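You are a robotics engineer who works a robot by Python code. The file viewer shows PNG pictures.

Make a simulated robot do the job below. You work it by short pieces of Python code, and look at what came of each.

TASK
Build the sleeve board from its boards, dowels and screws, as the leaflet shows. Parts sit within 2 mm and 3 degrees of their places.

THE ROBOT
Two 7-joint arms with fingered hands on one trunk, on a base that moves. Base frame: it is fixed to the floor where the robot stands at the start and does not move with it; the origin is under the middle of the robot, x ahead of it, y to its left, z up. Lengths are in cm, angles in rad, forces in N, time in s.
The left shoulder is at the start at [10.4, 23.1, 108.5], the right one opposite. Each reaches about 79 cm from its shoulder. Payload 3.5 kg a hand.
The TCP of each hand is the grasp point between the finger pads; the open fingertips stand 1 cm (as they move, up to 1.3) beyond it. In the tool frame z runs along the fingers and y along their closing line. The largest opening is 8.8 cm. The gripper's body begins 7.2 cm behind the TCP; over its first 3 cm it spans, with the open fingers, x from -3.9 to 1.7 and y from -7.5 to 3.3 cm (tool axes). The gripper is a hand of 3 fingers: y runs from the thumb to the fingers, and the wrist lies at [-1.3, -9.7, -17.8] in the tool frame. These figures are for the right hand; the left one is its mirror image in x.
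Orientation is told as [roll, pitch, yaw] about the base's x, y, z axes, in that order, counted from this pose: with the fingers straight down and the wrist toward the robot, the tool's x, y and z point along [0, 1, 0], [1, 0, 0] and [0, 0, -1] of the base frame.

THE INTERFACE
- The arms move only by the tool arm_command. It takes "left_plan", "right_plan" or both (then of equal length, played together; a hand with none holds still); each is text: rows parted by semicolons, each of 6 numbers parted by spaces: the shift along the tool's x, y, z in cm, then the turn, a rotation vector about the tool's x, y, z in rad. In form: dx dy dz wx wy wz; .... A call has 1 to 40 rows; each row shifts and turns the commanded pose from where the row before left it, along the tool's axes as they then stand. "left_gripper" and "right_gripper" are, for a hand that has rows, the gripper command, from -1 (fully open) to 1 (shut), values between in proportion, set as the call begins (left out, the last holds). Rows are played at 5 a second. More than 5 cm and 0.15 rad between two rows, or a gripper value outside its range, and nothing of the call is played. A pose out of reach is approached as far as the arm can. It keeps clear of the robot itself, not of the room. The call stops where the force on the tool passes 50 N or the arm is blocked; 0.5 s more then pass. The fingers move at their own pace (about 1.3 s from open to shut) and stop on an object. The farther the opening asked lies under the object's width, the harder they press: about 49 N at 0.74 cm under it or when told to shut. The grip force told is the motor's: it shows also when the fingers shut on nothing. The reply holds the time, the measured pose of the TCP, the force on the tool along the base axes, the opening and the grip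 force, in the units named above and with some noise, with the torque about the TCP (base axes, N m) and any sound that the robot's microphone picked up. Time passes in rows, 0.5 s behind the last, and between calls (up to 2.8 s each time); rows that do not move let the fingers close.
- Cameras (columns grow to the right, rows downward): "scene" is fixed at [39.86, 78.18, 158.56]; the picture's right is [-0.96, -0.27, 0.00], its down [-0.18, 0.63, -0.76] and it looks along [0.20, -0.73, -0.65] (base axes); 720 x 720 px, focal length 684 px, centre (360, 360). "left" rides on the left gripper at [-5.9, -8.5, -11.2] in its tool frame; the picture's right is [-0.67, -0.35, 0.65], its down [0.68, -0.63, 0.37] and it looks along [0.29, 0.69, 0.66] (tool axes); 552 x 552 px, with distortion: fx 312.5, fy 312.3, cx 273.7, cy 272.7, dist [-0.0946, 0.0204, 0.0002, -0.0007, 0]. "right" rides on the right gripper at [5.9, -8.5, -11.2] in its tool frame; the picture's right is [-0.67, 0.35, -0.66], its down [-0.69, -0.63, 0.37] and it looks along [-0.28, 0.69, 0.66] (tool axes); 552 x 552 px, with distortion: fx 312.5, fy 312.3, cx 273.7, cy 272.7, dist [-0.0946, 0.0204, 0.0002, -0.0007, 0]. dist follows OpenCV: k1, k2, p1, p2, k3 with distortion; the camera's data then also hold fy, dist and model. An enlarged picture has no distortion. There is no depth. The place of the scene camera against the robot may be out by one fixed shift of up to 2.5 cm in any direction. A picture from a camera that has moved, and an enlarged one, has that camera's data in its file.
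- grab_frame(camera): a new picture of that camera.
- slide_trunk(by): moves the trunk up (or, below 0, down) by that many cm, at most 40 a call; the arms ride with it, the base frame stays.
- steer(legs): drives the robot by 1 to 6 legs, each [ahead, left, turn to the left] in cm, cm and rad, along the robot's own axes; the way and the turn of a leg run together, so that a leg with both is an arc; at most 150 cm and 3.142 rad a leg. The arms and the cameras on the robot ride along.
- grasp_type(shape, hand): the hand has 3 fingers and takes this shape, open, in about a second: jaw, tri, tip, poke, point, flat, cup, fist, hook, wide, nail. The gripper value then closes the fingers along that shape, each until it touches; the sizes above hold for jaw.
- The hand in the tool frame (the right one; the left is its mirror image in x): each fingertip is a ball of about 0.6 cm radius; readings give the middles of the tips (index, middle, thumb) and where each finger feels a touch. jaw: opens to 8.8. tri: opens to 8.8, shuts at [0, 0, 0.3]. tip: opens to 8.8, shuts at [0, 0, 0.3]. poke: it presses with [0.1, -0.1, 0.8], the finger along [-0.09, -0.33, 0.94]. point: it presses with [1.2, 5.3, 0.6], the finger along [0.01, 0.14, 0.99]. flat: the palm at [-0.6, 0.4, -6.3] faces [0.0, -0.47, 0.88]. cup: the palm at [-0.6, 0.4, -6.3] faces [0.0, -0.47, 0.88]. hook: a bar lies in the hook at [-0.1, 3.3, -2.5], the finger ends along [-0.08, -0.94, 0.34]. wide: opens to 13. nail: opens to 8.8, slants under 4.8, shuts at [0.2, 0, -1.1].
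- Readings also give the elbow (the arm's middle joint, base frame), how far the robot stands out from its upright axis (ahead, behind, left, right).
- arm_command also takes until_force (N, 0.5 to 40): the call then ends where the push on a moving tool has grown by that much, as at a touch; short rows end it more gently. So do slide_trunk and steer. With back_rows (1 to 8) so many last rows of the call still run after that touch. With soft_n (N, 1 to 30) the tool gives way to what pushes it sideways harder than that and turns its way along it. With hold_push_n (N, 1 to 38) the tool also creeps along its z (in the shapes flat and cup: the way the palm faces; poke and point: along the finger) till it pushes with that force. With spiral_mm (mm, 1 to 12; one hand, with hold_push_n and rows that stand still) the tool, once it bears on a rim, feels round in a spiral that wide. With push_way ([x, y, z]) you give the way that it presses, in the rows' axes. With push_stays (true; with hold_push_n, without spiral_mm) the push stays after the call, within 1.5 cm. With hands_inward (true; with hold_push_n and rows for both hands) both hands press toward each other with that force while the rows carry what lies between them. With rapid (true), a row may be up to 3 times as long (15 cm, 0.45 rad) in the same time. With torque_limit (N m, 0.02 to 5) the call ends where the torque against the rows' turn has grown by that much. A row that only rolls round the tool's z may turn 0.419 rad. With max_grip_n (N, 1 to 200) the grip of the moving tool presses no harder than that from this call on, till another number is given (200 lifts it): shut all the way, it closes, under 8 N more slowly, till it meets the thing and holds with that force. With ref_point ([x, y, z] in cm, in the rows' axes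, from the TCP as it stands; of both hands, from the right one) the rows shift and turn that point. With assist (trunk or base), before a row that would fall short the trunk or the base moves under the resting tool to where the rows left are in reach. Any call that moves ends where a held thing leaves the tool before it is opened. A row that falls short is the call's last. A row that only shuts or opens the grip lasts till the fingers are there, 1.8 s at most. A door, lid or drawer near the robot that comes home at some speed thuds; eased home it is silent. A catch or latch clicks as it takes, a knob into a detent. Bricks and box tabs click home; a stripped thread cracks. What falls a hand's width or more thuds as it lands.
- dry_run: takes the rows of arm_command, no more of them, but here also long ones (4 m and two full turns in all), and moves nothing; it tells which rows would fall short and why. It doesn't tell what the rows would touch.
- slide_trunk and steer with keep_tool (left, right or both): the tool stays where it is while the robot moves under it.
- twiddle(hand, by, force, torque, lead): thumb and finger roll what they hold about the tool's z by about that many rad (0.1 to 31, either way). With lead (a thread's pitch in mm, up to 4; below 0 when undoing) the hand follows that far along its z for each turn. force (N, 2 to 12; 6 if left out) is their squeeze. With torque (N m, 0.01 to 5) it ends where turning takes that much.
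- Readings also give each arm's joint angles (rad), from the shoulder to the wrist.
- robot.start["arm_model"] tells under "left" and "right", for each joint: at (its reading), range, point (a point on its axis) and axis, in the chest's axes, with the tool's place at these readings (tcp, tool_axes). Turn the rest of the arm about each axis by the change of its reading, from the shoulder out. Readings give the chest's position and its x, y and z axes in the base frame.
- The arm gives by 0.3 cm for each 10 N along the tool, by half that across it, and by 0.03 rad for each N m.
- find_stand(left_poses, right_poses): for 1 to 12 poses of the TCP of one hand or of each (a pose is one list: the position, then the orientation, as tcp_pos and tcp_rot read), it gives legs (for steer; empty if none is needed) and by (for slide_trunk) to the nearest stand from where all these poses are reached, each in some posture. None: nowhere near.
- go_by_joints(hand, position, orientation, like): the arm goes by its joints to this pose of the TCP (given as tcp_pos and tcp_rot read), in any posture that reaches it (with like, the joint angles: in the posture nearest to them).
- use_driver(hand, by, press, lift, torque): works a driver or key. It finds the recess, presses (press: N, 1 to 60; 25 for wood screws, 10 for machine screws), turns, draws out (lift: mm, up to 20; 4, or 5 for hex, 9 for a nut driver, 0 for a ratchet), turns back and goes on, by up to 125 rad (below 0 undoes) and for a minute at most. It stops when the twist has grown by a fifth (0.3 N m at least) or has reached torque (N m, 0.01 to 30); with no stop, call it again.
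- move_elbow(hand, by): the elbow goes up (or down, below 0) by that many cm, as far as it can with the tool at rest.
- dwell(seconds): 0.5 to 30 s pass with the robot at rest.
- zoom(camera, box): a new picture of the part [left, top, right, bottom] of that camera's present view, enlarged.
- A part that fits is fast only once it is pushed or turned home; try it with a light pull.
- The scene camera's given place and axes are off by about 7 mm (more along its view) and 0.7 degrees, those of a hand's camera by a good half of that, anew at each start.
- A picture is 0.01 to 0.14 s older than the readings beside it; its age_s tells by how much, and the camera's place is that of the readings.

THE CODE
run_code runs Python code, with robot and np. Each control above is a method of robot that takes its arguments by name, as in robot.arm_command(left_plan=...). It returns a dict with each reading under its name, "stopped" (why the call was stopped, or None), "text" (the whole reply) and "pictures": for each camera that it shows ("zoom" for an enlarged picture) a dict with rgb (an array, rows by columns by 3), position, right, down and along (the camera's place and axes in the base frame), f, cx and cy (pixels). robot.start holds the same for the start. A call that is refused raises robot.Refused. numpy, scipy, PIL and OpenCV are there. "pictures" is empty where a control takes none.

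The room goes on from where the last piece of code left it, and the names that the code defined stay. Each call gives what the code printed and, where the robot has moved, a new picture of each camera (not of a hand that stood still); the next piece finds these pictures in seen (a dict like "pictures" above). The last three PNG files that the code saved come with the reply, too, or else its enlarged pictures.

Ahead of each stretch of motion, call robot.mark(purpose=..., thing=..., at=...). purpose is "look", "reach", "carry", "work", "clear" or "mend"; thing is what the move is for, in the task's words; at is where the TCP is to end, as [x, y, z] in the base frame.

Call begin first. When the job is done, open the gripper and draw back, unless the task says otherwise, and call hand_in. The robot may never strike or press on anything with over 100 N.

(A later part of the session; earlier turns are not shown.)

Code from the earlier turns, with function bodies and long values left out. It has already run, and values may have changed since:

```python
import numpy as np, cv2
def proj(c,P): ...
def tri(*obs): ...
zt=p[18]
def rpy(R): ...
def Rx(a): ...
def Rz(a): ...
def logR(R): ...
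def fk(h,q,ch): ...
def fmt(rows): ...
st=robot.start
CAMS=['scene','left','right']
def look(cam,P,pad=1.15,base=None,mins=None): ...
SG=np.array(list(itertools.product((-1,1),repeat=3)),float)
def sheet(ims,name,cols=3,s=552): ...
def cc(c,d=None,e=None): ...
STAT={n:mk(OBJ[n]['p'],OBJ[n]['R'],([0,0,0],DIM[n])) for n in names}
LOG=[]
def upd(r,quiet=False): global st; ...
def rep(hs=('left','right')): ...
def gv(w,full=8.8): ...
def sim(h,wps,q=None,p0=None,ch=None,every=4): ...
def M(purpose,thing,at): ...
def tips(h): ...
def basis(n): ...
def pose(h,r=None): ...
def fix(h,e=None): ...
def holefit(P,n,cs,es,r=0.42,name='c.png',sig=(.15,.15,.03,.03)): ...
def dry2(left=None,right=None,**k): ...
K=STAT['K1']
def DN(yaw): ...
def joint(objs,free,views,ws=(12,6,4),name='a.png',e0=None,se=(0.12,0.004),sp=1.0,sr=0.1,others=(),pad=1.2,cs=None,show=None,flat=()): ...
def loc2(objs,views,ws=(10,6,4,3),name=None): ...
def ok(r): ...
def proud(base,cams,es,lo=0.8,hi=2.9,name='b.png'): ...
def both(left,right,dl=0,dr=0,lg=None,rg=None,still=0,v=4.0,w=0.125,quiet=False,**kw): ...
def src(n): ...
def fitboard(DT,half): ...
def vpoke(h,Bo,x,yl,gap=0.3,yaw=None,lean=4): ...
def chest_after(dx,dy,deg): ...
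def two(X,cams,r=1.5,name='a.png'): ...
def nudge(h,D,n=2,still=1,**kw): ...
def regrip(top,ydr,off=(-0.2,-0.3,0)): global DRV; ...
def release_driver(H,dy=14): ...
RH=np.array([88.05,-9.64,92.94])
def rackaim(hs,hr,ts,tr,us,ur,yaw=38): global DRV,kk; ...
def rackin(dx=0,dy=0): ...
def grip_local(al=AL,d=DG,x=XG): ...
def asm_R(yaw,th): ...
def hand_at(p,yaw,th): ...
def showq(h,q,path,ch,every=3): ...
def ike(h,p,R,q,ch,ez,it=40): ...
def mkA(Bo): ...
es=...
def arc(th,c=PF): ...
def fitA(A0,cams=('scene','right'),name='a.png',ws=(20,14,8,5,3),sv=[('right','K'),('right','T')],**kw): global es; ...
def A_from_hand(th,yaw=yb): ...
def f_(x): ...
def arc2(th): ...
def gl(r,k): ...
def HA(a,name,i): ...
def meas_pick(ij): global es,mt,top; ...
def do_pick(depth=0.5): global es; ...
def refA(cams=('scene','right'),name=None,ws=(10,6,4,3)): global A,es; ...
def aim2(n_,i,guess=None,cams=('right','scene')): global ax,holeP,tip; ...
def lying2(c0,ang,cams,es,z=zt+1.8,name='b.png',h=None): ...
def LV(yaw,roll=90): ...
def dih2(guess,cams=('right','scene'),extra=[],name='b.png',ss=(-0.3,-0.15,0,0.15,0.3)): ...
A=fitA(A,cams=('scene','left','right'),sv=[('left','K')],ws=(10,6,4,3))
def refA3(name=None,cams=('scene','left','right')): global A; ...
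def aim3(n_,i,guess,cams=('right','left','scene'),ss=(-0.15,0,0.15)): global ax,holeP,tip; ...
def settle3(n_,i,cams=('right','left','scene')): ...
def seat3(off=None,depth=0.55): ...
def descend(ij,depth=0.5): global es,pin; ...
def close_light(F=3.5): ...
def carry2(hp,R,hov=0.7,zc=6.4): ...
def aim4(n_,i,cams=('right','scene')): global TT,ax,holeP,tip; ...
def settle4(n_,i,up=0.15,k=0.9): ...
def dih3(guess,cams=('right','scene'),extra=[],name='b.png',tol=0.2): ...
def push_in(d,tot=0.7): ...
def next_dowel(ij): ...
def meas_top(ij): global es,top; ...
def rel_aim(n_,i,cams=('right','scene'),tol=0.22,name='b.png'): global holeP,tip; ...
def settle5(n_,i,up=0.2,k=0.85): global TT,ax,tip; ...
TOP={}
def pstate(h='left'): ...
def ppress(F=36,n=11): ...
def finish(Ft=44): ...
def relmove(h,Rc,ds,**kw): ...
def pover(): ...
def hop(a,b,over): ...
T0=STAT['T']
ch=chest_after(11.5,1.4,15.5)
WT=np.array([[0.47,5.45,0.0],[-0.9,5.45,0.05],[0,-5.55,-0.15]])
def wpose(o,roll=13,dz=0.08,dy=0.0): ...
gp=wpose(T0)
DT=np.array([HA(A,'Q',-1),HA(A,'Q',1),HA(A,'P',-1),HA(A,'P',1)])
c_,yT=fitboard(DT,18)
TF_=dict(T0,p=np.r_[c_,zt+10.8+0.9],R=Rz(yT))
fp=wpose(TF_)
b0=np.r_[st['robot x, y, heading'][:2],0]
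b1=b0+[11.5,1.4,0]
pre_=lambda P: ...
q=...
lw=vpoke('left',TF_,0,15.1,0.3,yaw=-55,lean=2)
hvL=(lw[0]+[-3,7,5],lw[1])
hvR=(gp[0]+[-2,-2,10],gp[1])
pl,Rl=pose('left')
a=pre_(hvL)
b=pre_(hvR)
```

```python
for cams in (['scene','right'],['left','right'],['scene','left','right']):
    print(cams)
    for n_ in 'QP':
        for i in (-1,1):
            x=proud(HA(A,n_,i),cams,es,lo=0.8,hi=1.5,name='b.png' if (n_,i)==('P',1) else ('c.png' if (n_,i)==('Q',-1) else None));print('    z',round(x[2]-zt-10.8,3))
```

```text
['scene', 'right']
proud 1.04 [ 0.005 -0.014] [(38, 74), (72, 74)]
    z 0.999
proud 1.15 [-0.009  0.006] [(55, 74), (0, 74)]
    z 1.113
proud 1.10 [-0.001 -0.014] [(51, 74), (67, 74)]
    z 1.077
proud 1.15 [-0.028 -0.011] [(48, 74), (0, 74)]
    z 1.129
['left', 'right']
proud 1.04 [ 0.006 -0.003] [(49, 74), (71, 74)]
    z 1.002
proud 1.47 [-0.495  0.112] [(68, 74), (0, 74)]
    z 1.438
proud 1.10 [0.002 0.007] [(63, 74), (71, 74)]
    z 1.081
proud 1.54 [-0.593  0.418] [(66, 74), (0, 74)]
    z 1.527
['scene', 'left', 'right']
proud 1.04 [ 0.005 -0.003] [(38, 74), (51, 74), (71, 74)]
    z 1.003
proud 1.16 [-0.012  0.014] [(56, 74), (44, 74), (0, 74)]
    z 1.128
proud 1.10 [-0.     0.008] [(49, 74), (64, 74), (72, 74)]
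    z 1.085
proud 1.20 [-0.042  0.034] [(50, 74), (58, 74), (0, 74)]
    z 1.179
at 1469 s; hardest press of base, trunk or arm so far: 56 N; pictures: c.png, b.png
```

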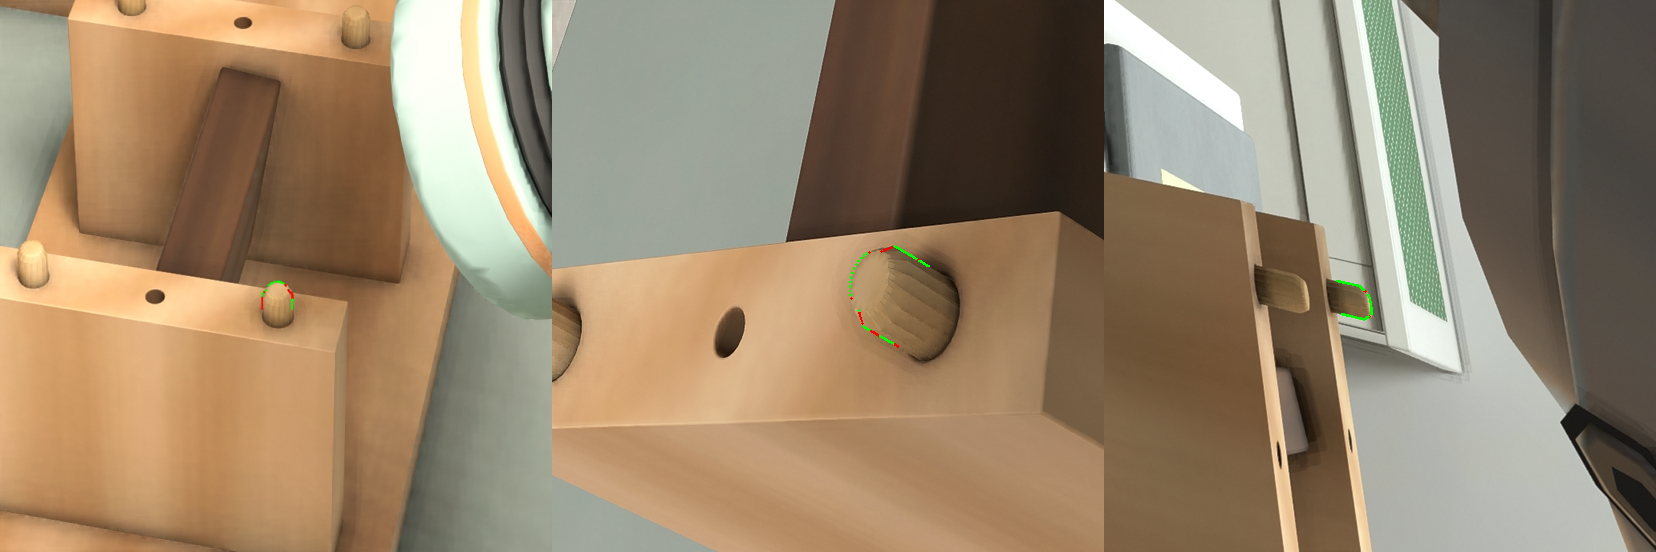

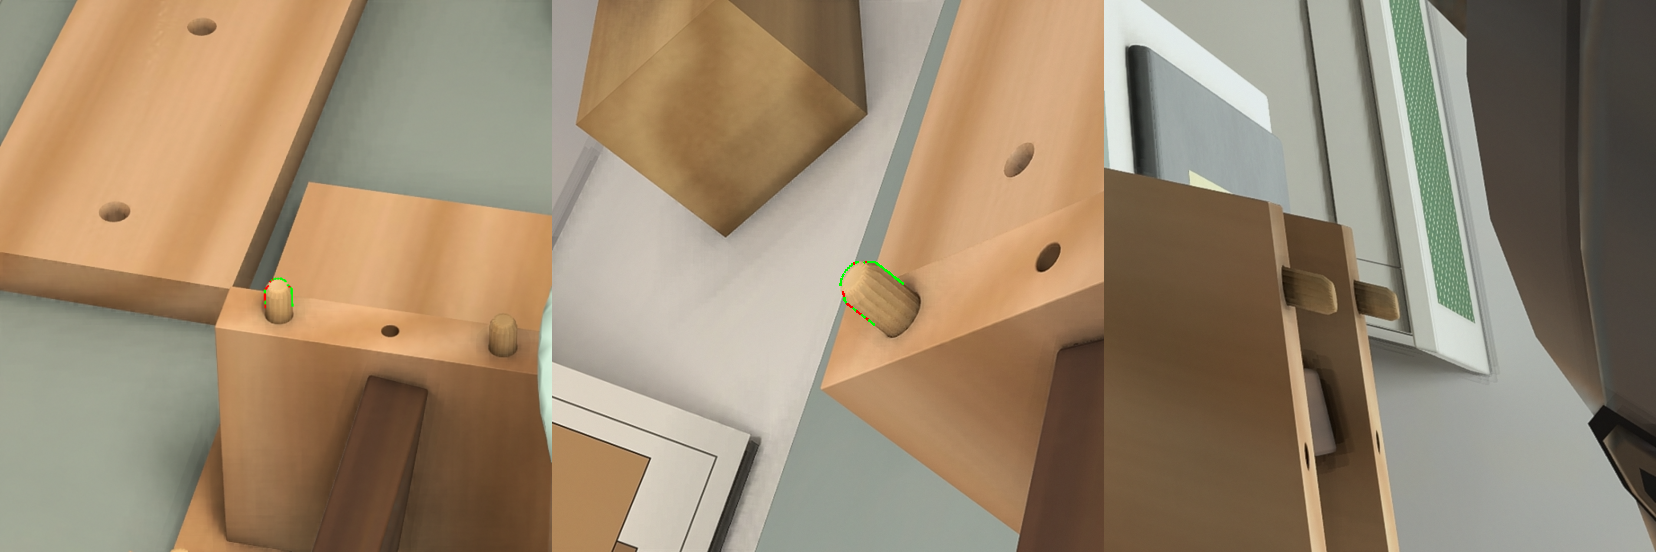

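```python
M('reach','top board',hvR[0])
r=upd(robot.grasp_type(shape='poke',hand='left'),True);r=upd(robot.grasp_type(shape='wide',hand='right'),True)
r=upd(robot.steer(legs=[[11.6,0,0.268]]),True);rep();print(st['robot x, y, heading'],st['right_fingertips'],st['left_fingertips'])
```

```text
t 1472.9 stopped: None
  left [52.29, 33.2, 105.77] [ -7.  -23.  -50.5] F [-0.1, 0.4, -0.1] M [0.02, 0.02, -0.02] w 0.01 gf 0.1 elb [19.94, 61.76, 115.47] q [ 1.64  1.63 -1.09  2.11  2.61 -0.79 -0.26]
  right [67.74, -14.75, 97.96] [ -12.7   -0.2 -178.6] F [-0.3, 0.2, 0.3] M [-0.01, -0.03, 0.01] w 12.95 gf 0.0 elb [50.96, -30.15, 115.58] q [ 1.81  1.42 -1.52  1.33 -1.9   2.67 -0.55]
  | hardest press of base, trunk or arm so far: 56 N
  | stops so far: 6, the hardest at 54 N
[11.54, 7.61, 0.27] [[0.54, 6.97, -1.24], [-0.96, 7.01, -1.05], [-0.03, -7.13, -1.3]] [[0.0, 1.09, 0.49], [0.87, -0.41, -3.95], [-2.73, 3.42, -2.65]]
at 1473 s; hardest press of base, trunk or arm so far: 56 N; pictures: scene, right, left
```

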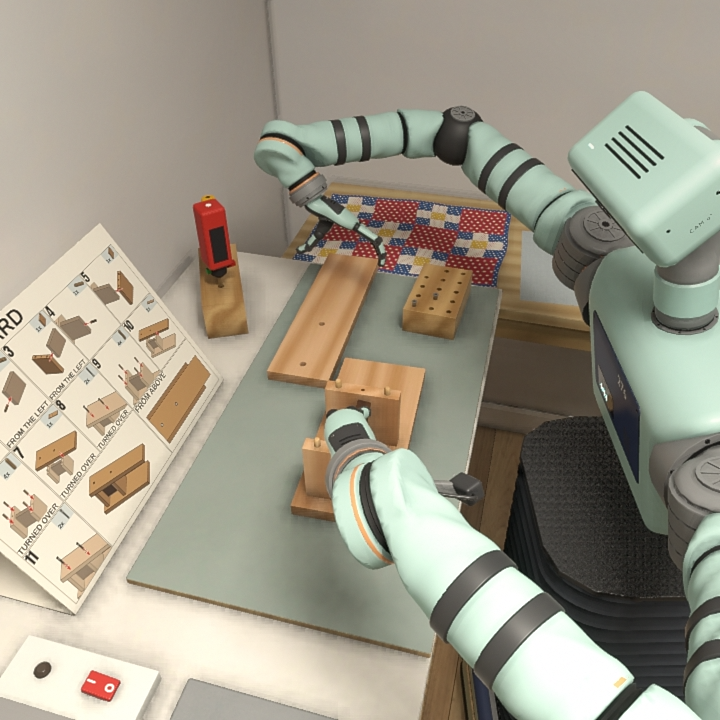

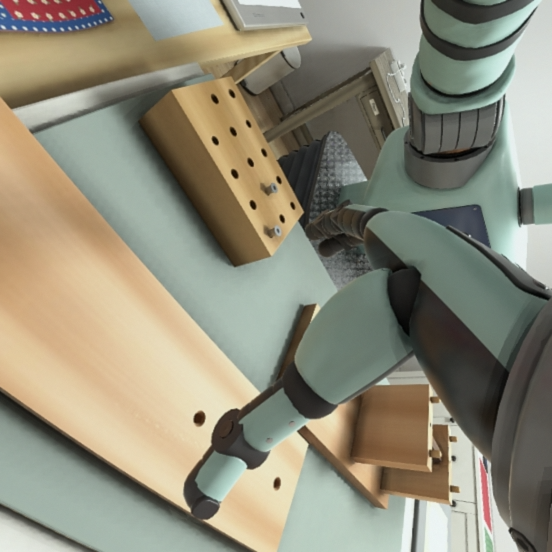

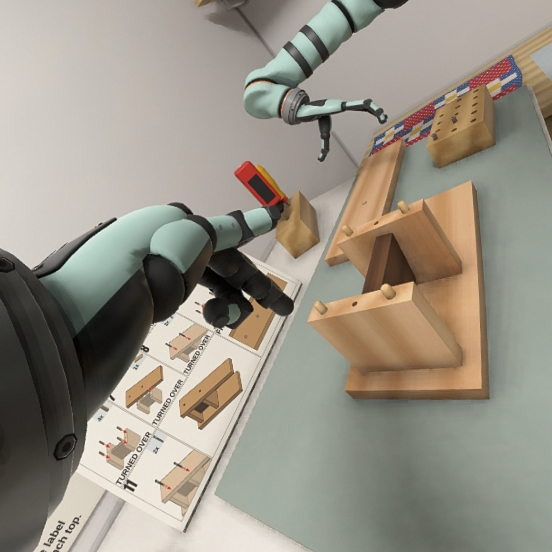

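```python
for i in (166,193,204,273,279,len(LOG)-3,len(LOG)-2,len(LOG)-1): print(i,gl(LOG[i],'left_shape'),gl(LOG[i],'left_fingertips'),gl(LOG[i],'left_grip_width'),gl(LOG[i],'left_touch'))
O,es=joint({'T':T0,'A':A,'K':K},['T'],[('scene','T'),('right','T'),('left','T'),('right','K'),('left','A'),('right','A'),('left','K')],ws=(10,6,4,3),se=(0.09,0.002),flat=('T',),name='a.png');T0=O['T']
for yl in (15.1,4.3):
    X=T0['p']+T0['R']@np.array([0,yl,0.9]);cs=[look(c_,[X+s*1.3 for s in SG]) for c_ in ('scene','right')]
    hf=holefit(X,[0,0,1],cs,es,r=0.5,sig=(.1,.1,.01,.1),name='b.png' if yl>10 else 'c.png');print(yl,T0['R'].T@(hf-T0['p']))
```

```text
166 poke [[-0.31, -0.45, 0.06], [0.76, -0.3, -4.04], [-0.5, -0.34, -3.42]] 0.01 None
193 poke [[-0.18, -0.17, 0.24], [0.73, -0.27, -3.86], [-0.53, -0.31, -3.5]] 0.01 None
204 poke [[-0.16, 0.05, 0.18], [0.73, -0.27, -3.86], [-0.53, -0.31, -3.5]] 0.01 [[0.03, 0.14, 0.81], -, -]
273 poke [[-0.18, 0.09, 0.26], [0.7, -0.36, -4.0], [-0.5, -0.21, -3.44]] 0.0 None
279 poke [[-0.21, -0.01, 0.24], [0.72, -0.35, -3.98], [-0.52, -0.19, -3.39]] 0.0 [[-0.11, 0.27, 0.78], -, -]
460 poke [[0.07, 1.25, 0.57], [0.8, -0.25, -3.73], [-2.85, 3.55, -2.66]] 0.01 None
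461 poke [[0.07, 1.25, 0.57], [0.87, -0.41, -3.95], [-2.73, 3.42, -2.65]] 0.01 None
462 poke [[0.0, 1.09, 0.49], [0.87, -0.41, -3.95], [-2.73, 3.42, -2.65]] 0.01 None
T [ 69.705 -13.114  88.078] d [ 0.003 -0.004 -0.   ] drot [-0.   -0.    0.03] sd [0.009 0.013 1.   ] [5.73 5.73 0.04]
 e left [-0.014  0.012  0.06 ] [-1.  -0.8 -1.1]
 e right [ 0.078  0.118 -0.022] [-1.4  1.8  0.2]
  [('s:T', 7, 0.13), ('r:T', 4, 0.33), ('l:T', 8, 0.21), ('r:K', 7, 0.3), ('l:A', 22, 0.16), ('r:A', 19, 0.26), ('l:K', 9, 0.44)]
hole [69.363  2.012 88.988  0.542] [(26, 48), (48, 48)]
15.1 [ 0.019 15.129  0.911]
hole [69.613 -8.786 88.983  0.543] [(36, 48), (46, 48)]
4.3 [0.012 4.329 0.905]
at 1473 s; hardest press of base, trunk or arm so far: 56 N; pictures: a.png, b.png, c.png
```

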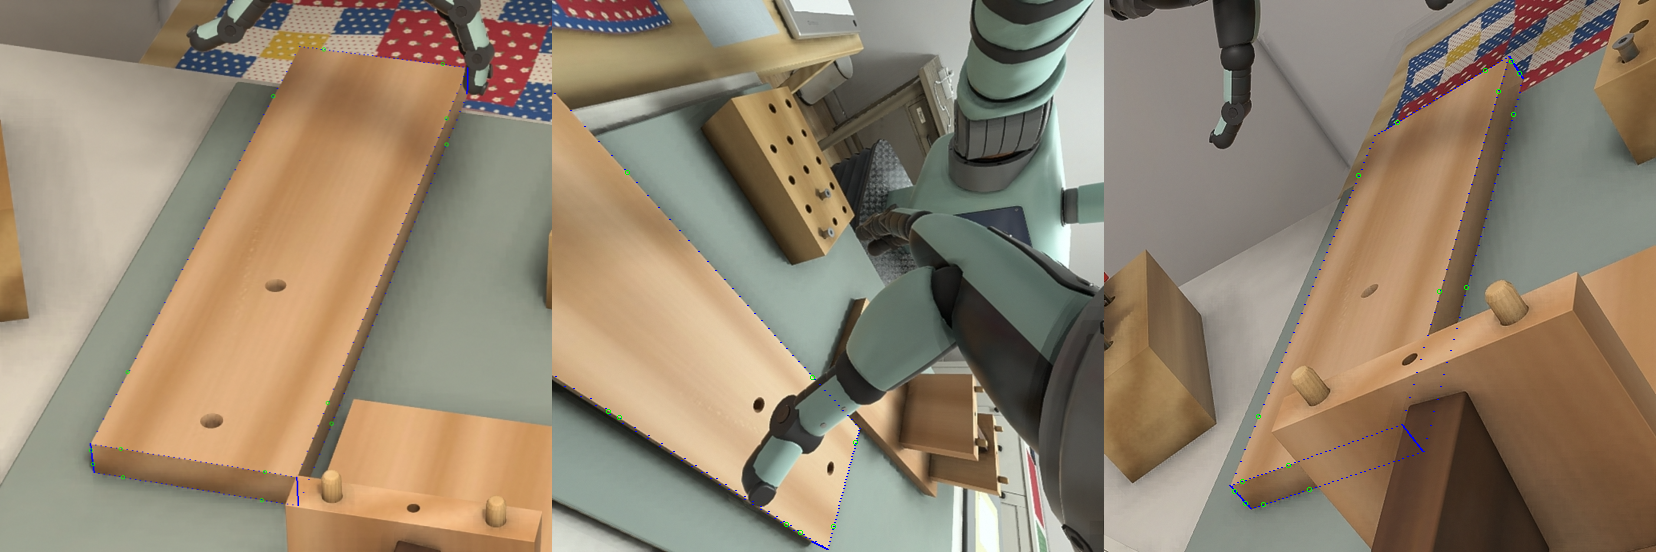

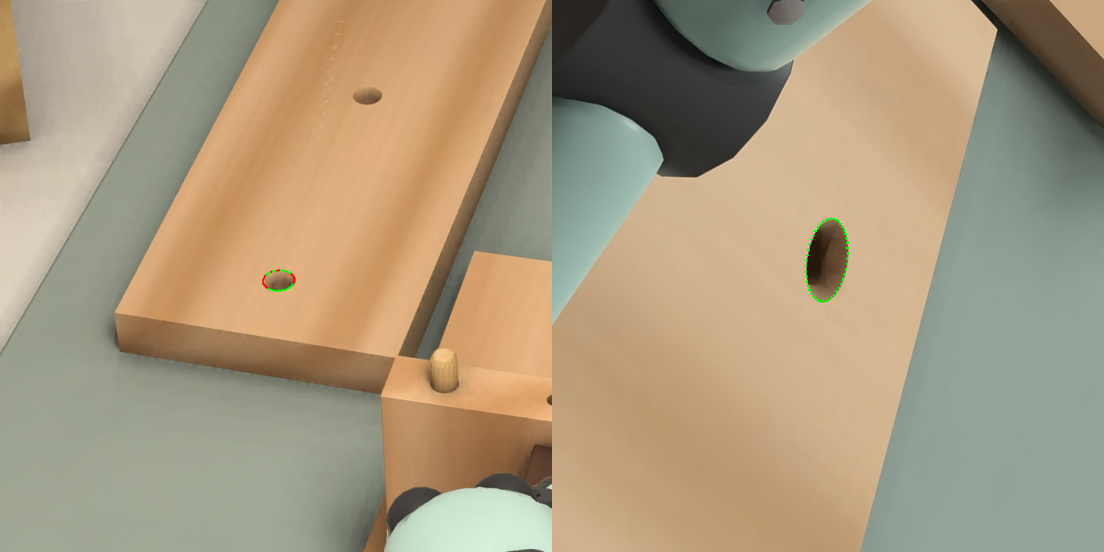

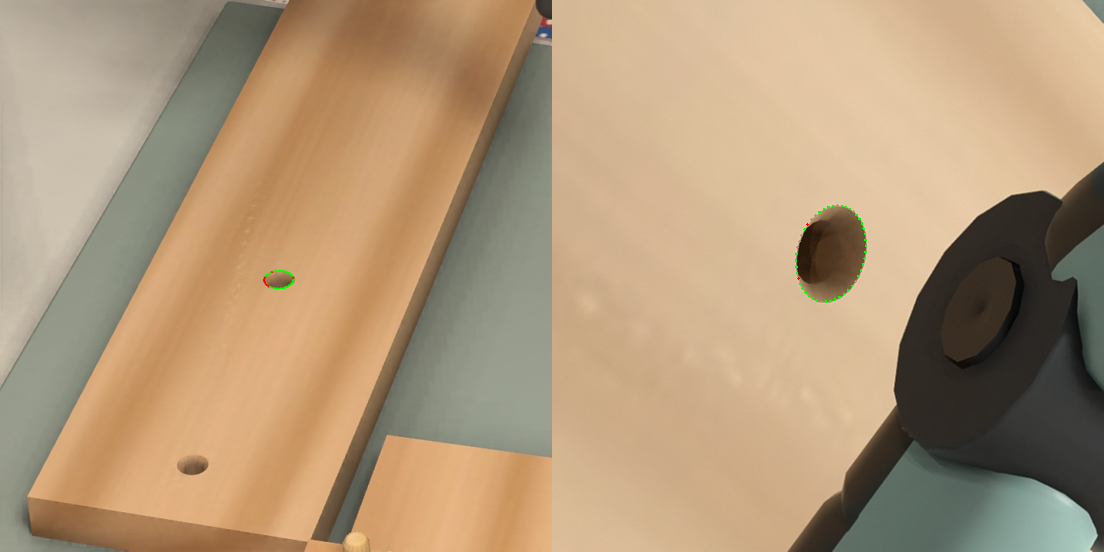

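```python
M('mend','left hand shape',pose('left')[0])
r=upd(robot.grasp_type(shape='tip',hand='left'),True);r=upd(robot.grasp_type(shape='poke',hand='left'),True);print(st['left_fingertips'])
p,R=pose('right');W_=p+R@[-1.3,-9.7,-17.8];ims=[]
import cv2
for c_ in ('scene','left'):
    c=look(c_,[W_+s*8 for s in SG]+[RH+[0,0,16]+s*4 for s in SG]);k=cc(c);im=c['rgb'].copy();ry=W_-k['position'];e1,e2,_=basis(ry/np.linalg.norm(ry))
    for rr in (4,5):
        for u in proj(k,[W_+rr*(np.cos(t)*e1+np.sin(t)*e2) for t in np.linspace(0,6.28,60)]): cv2.circle(im,tuple(int(v) for v in u),1,(255,0,0),-1)
    for zz in (103,108.6):
        for u in proj(k,[[RH[0]+2.5*np.cos(t),RH[1]+2.5*np.sin(t),zz] for t in np.linspace(0,6.28,30)]): cv2.circle(im,tuple(int(v) for v in u),1,(0,0,255),-1)
    ims.append(im)
sheet(ims,'a.png',2);print(W_)
```

```text
[[-0.09, 0.61, 0.37], [0.84, -0.38, -3.5], [-1.02, 0.2, -3.15]]
[ 77.618 -17.162 115.523]
at 1476 s; hardest press of base, trunk or arm so far: 56 N; pictures: scene, a.png
```

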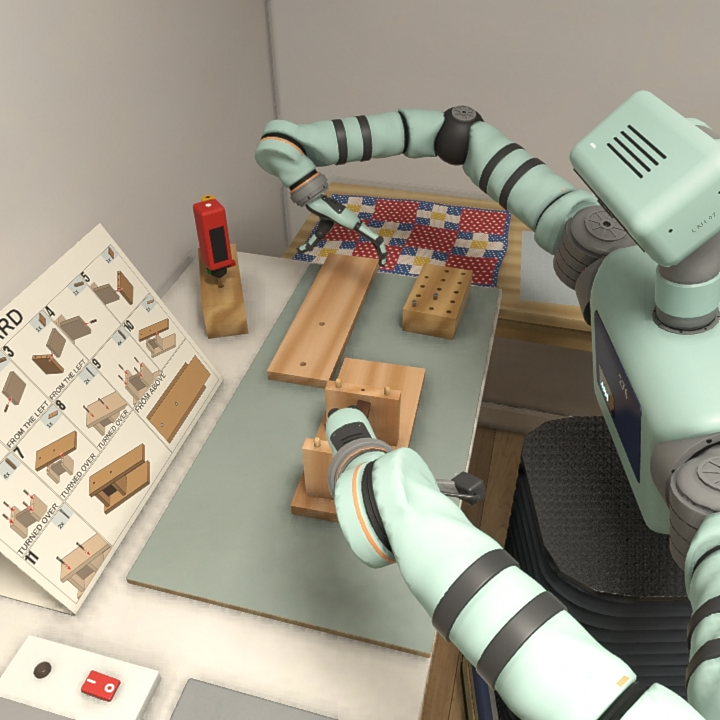

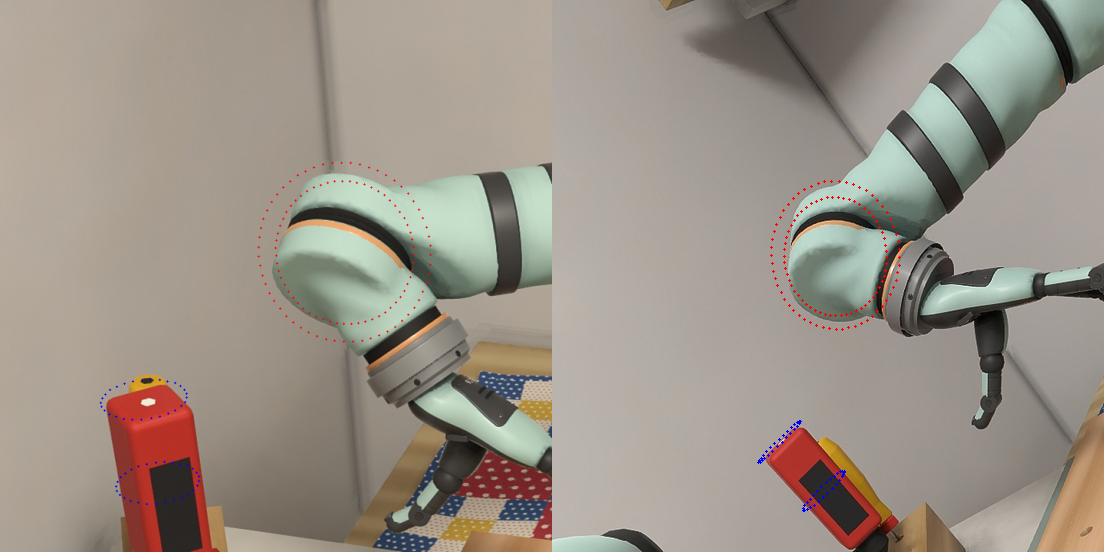

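```python
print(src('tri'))
ks=[cc(look(c_,[W_+s*8 for s in SG]+[RH+[0,0,16]+s*4 for s in SG])) for c_ in ('scene','left')]
s0=ks[0]['rgb'].shape[0]/552;s1=ks[1]['rgb'].shape[0]/552
print(tri([(ks[0],147*s0,381*s0),(ks[1],270*s1,441*s1)]) if True else 0)
```

```text
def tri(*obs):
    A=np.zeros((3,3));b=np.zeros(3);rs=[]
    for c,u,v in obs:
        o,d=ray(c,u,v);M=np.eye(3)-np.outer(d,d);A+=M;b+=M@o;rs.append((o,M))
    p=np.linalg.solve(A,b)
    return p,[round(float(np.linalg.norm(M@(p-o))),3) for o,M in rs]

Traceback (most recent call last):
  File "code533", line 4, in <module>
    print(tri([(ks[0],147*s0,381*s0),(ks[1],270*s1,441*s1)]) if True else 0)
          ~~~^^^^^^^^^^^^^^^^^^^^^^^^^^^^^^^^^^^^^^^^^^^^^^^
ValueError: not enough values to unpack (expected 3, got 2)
at 1476 s; hardest press of base, trunk or arm so far: 56 N; pictures: 4370_zoom.png, 4372_zoom.png
```

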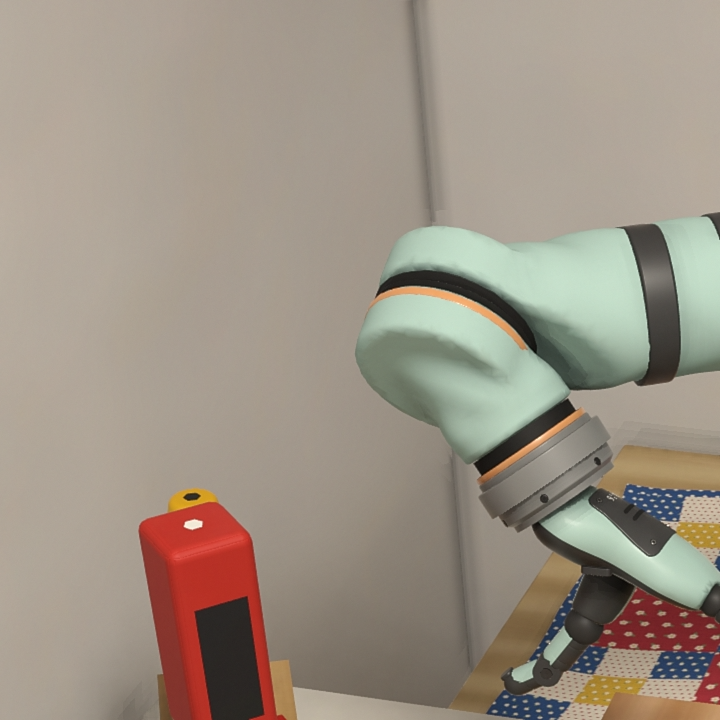

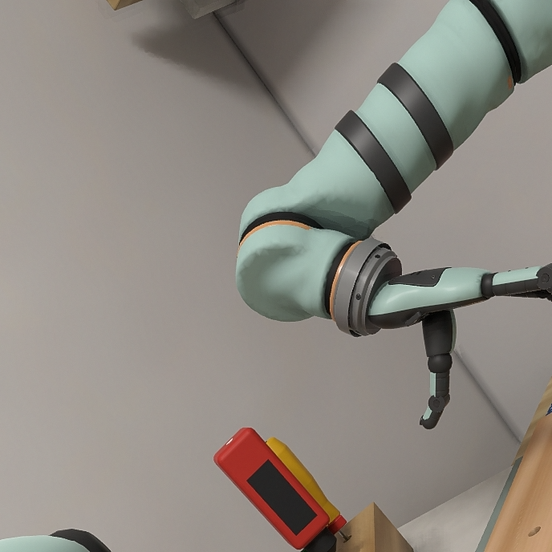

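```python
Y_,e_=tri((ks[0],192,497),(ks[1],269,442));print(Y_,e_)
gp=wpose(T0);Wg=gp[0]+gp[1]@[-1.3,-9.7,-17.8];print(Wg,np.linalg.norm((Wg-Y_)[:2])-4.4-1.6,np.linalg.norm((Wg-RH)[:2])-4.4-2.5)
print(dry2(right=[(gp[0]+[0,0,3],gp[1]),gp,(gp[0]+[-1,0,6],gp[1]),(gp[0]+[-4,3,14],gp[1]),(fp[0]+[0,0,3],fp[1]),fp])[:200])
```

```text
[ 92.217 -18.206 105.138] [0.174, 0.174]
[ 79.419 -15.704 105.713] 7.0400477763068015 3.648090816386768
every row is in reach
right fingertips at the last pose, as now bent (base frame): [[49.2, 9.2, 99.8], [49.0, 10.7, 100.1], [63.2, 10.3, 100.1]]
at 1476 s; hardest press of base, trunk or arm so far: 56 N; pictures: scene
```

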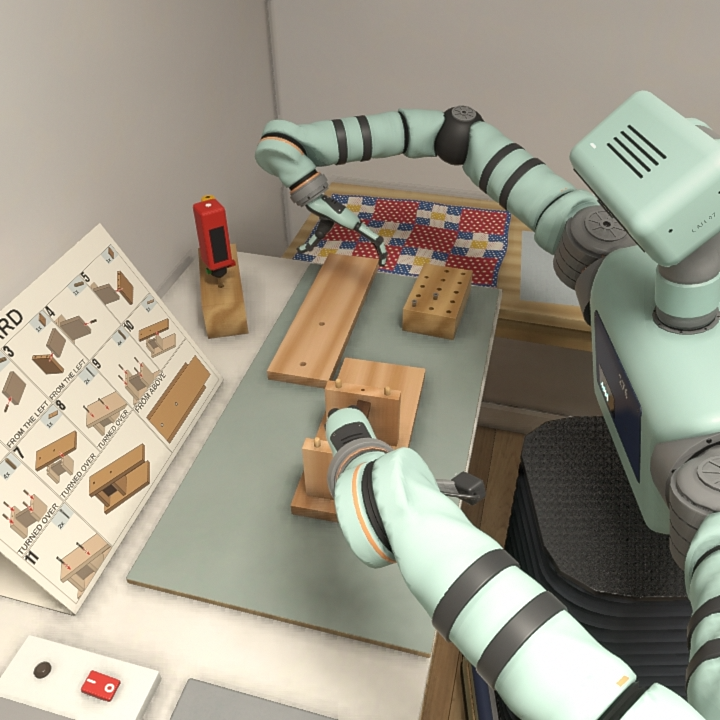

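```python
gp=wpose(T0,roll=11);pl,Rl=pose('left');lv=(np.array([51,38,99.]),Rl)
M('reach','top board',gp[0])
r=both([lv],[(gp[0]+[0,0,3.5],gp[1],3),(gp[0]+[0,0,0.5],gp[1],1.2)],rg=gv(11.7,13),still=1);print(st['right_fingertips'])
es=loc2({'T':T0,'K':K,'A':A},[('right','T'),('right','K'),('right','A')]);p,R=fix('right',es['right']);print('to go',gp[0]-p,np.degrees(logR(gp[1]@R.T)));print((tips('right')-T0['p'])@T0['R'])
```

```text
rows 7
t 1478.2 stopped: None
  left [50.89, 38.18, 98.94] [ -6.9 -23.  -50.6] F [0.5, 0.3, 1.0] M [0.0, 0.02, 0.01] w 0.0 gf 0.1 elb [16.33, 62.4, 114.1] q [ 1.36  1.73 -1.06  2.11  2.77 -0.75 -0.65]
  right [69.66, -13.3, 88.53] [ -10.9    0.2 -178.7] F [0.2, 0.3, -0.5] M [-0.02, 0.0, -0.01] w 11.96 gf 0.1 elb [53.4, -28.37, 110.34] q [ 1.58  1.29 -1.42  1.26 -1.83  2.4  -0.39]
  | left joints allow a turn about the tool's z of: [0.873, -0.349]
  | right joints allow a turn about the tool's z of: [2.269, -3.491]
  | hardest press of base, trunk or arm so far: 56 N
  | stops so far: 6, the hardest at 54 N
[[0.5, 6.42, -0.68], [-1.01, 6.5, -0.63], [0.0, -6.47, -0.76]]
 e right [ 0.06   0.047 -0.13 ] [-0.5  0.5  0.8]
  [('r:T', 4, 0.08), ('r:K', 6, 0.23), ('r:A', 10, 0.15)]
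est right [ 69.644 -13.163  88.562] [ -10.94    0.21 -178.71] read [69.66, -13.3, 88.53]
to go [ 0.013 -0.039 -0.483] [0.055 0.216 0.078]
[[-6.485 -0.659  1.034]
 [-6.564  0.833  1.271]
 [ 6.405 -0.201  1.255]]
at 1478 s; hardest press of base, trunk or arm so far: 56 N; pictures: scene, right, left, 4378_zoom.png, 4379_zoom.png, 4380_zoom.png
```

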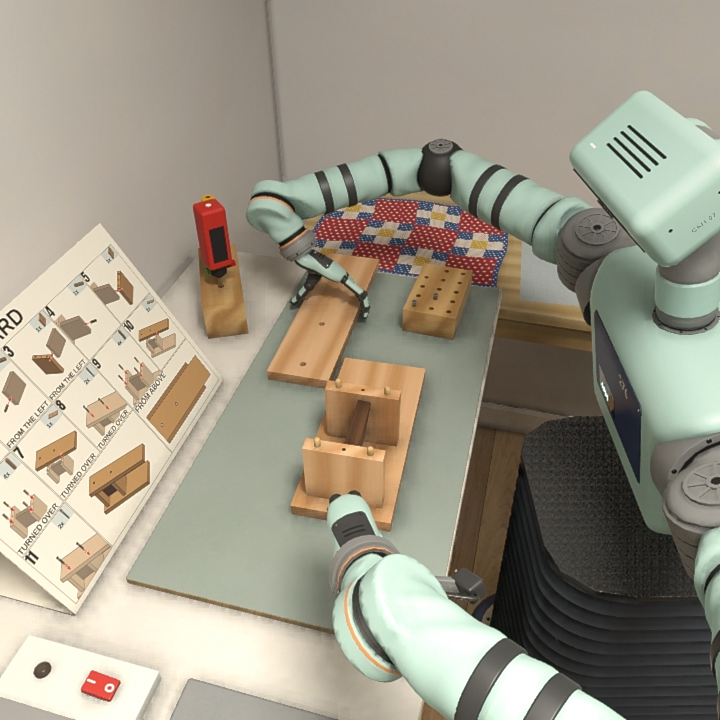

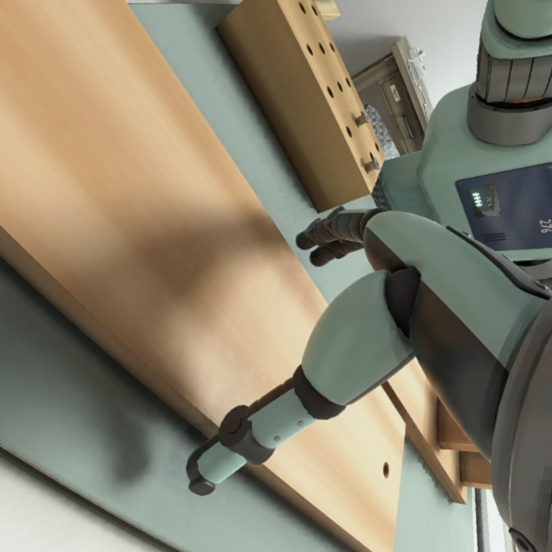

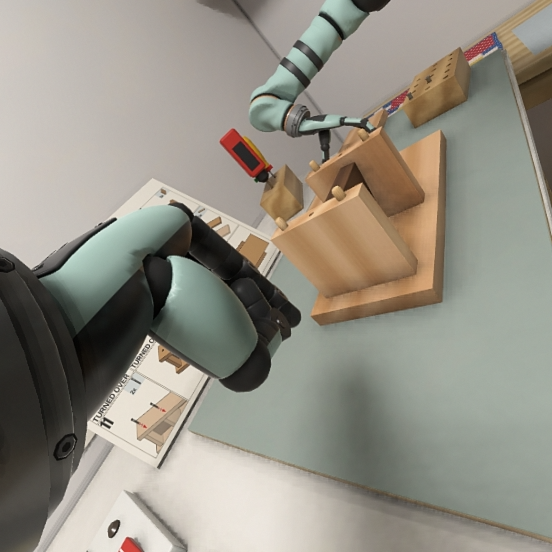

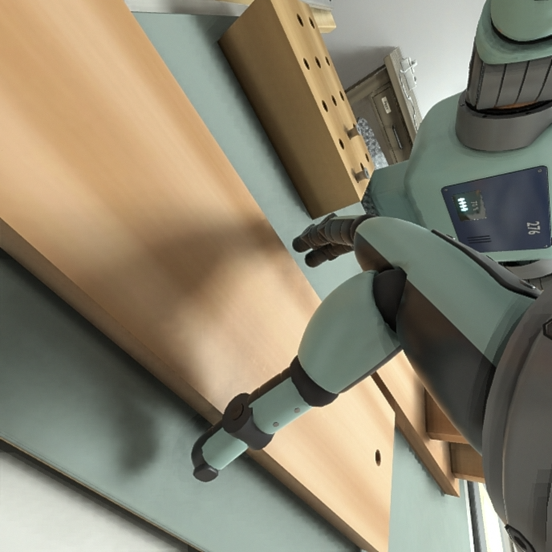

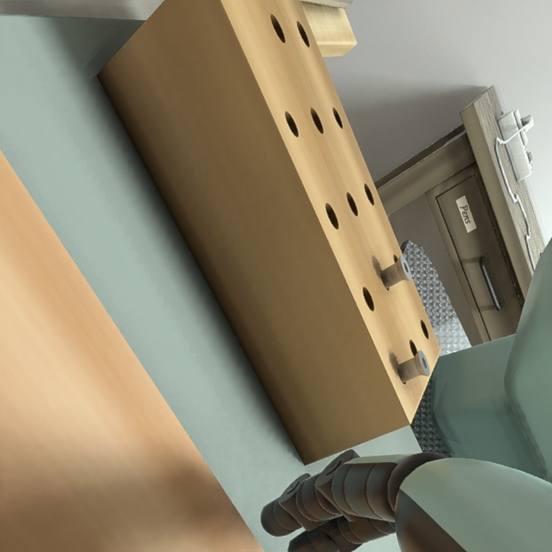

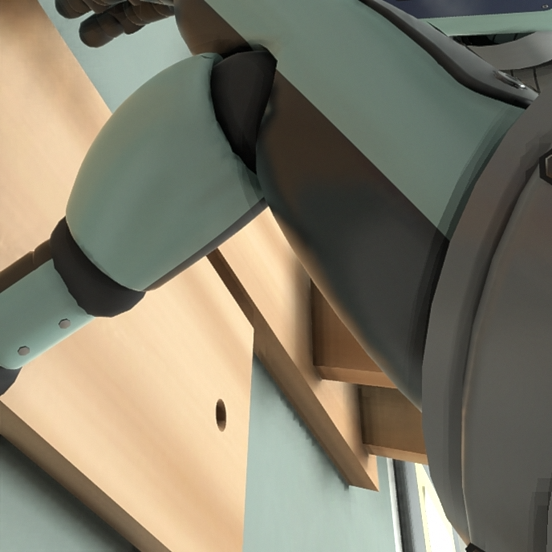

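```python
nudge('right',[0,0,-0.47],n=2,still=0)
r=ok(upd(robot.arm_command(right_plan=fmt([np.zeros(6)]*4),right_gripper=1.0,max_grip_n=25),True));rep(('right',));print(st['right_fingertips'])
p,R=pose('right');print((tips('right')-T0['p'])@T0['R'],[None if t is None else (T0['R'].T@(p+R@np.array(t)-T0['p'])).round(2) for t in st['right_touch']])
two(T0['p'],['scene','right'],6,name='b.png');
```

```text
t 1480.9 stopped: None
  right [69.54, -13.32, 88.26] [ -10.9    0.6 -178.6] F [0.9, -0.2, 4.1] M [0.01, -0.29, 0.05] w 9.35 gf 24.7 elb [53.5, -28.47, 110.22] q [ 1.57  1.29 -1.41  1.26 -1.82  2.39 -0.38]
  | right_touch: [[0.49, 4.9, -0.63], [-0.9, 4.87, 0.19], [-0.04, -5.07, -0.7]]
  | right joints allow a turn about the tool's z of: [2.269, -3.491]
  | hardest press of base, trunk or arm so far: 56 N
  | stops so far: 6, the hardest at 54 N
[[0.52, 5.33, 0.04], [-0.92, 5.33, 0.22], [0.03, -5.52, -0.13]]
[[-5.497 -0.709 -0.014]
 [-5.5    0.739  0.082]
 [ 5.349 -0.252  0.365]] [array([-5.07, -0.81,  0.65]), array([-5.04,  0.71,  0.11]), array([ 4.89, -0.29,  0.93])]
at 1481 s; hardest press of base, trunk or arm so far: 56 N; pictures: scene, right, b.png
```

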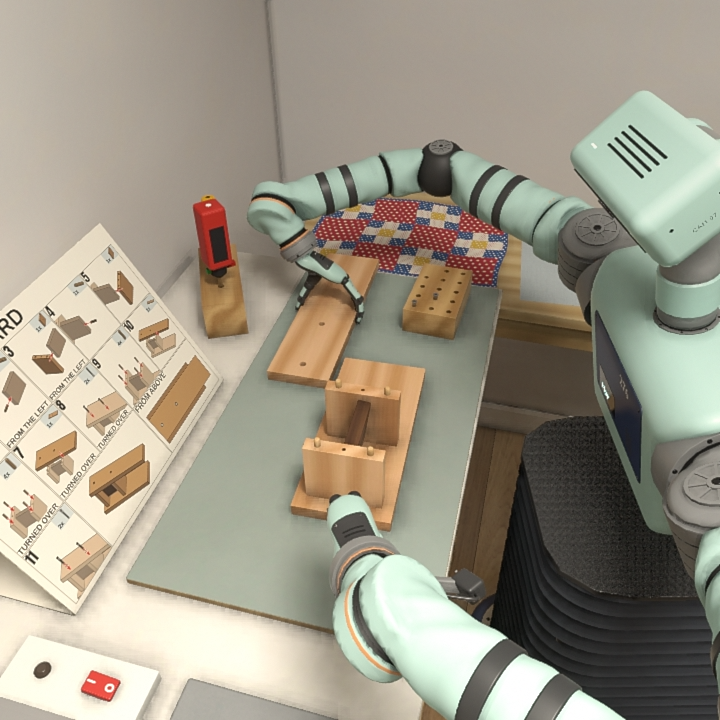

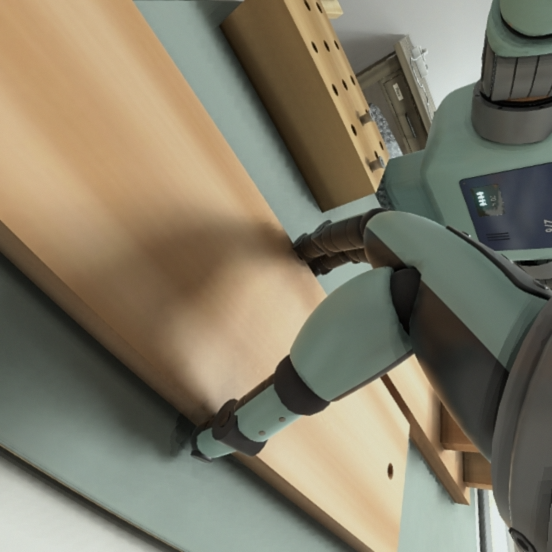

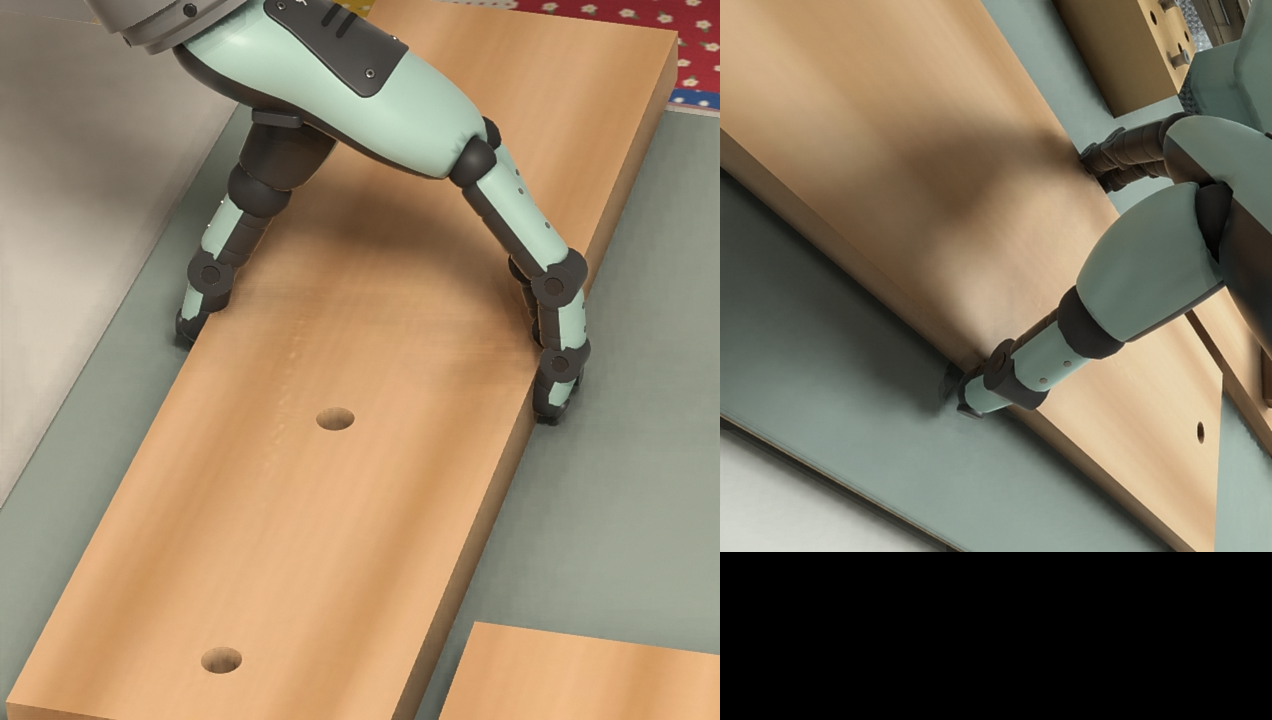

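```python
M('carry','top board',fp[0]+[0,0,2])
r=nudge('right',[0,0,1.7],n=4,still=1);rep(('right',));print(st['right_fingertips'])
def fitT(o,cams=CAMS,sv=[('right','K'),('left','A'),('right','A')],name='a.png',ws=(14,8,5,3)):
    global es
    O,es=joint({'T':o,'A':A,'K':K},['T'],[(c_,'T') for c_ in cams]+sv,ws=ws,se=(0.09,0.002),name=name);o=O['T'];print('T',o['p'],'roll(x),pitch(y),yaw',np.degrees(logR(o['R'])).round(2));return o
T1=fitT(dict(T0,p=T0['p']+[0,0,1.3]));p,R=pose('right');print((tips('right')-T1['p'])@T1['R'])
```

```text
t 1482.7 stopped: stopped in row 5 (right hand): the held thing left the tool; the commanded pose is now the measured one
  right [69.43, -13.24, 89.9] [ -10.9    0.2 -178.7] F [-0.9, 0.6, 2.9] M [-0.04, 0.0, -0.03] w 1.24 gf 14.2 elb [53.25, -28.25, 111.63] q [ 1.61  1.3  -1.43  1.26 -1.83  2.43 -0.4 ]
  | right joints allow a turn about the tool's z of: [2.269, -3.491]
  | hardest press of base, trunk or arm so far: 56 N
  | stops so far: 6, the hardest at 54 N
  | stopped in row 5 (right hand): the held thing left the tool; the commanded pose is now the measured one
[[0.54, 0.44, 0.12], [-0.95, 0.63, 0.06], [0.06, -0.37, -0.1]]
T [ 72.611 -14.955  88.064] d [ 2.907 -1.842 -1.314] drot [-0.09  0.06 -0.07] sd [0.013 0.044 0.026] [0.07 0.16 0.05]
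 e left [ 0.101 -0.003  0.028] [0.2 0.  0.1]
 e right [0.013 0.06  0.017] [-1.9  0.6  0.6]
  [('s:T', 5, 0.11), ('l:T', 5, 0.16), ('r:T', 3, 0.22), ('r:K', 7, 0.32), ('l:A', 24, 0.12), ('r:A', 10, 0.14)]
T [ 72.611 -14.955  88.064] roll(x),pitch(y),yaw [-0.08  0.06  1.29]
[[-3.583  1.277  1.613]
 [-3.774  2.728  1.954]
 [-2.774  1.706  1.924]]
at 1483 s; hardest press of base, trunk or arm so far: 56 N; pictures: scene, right, a.png
```

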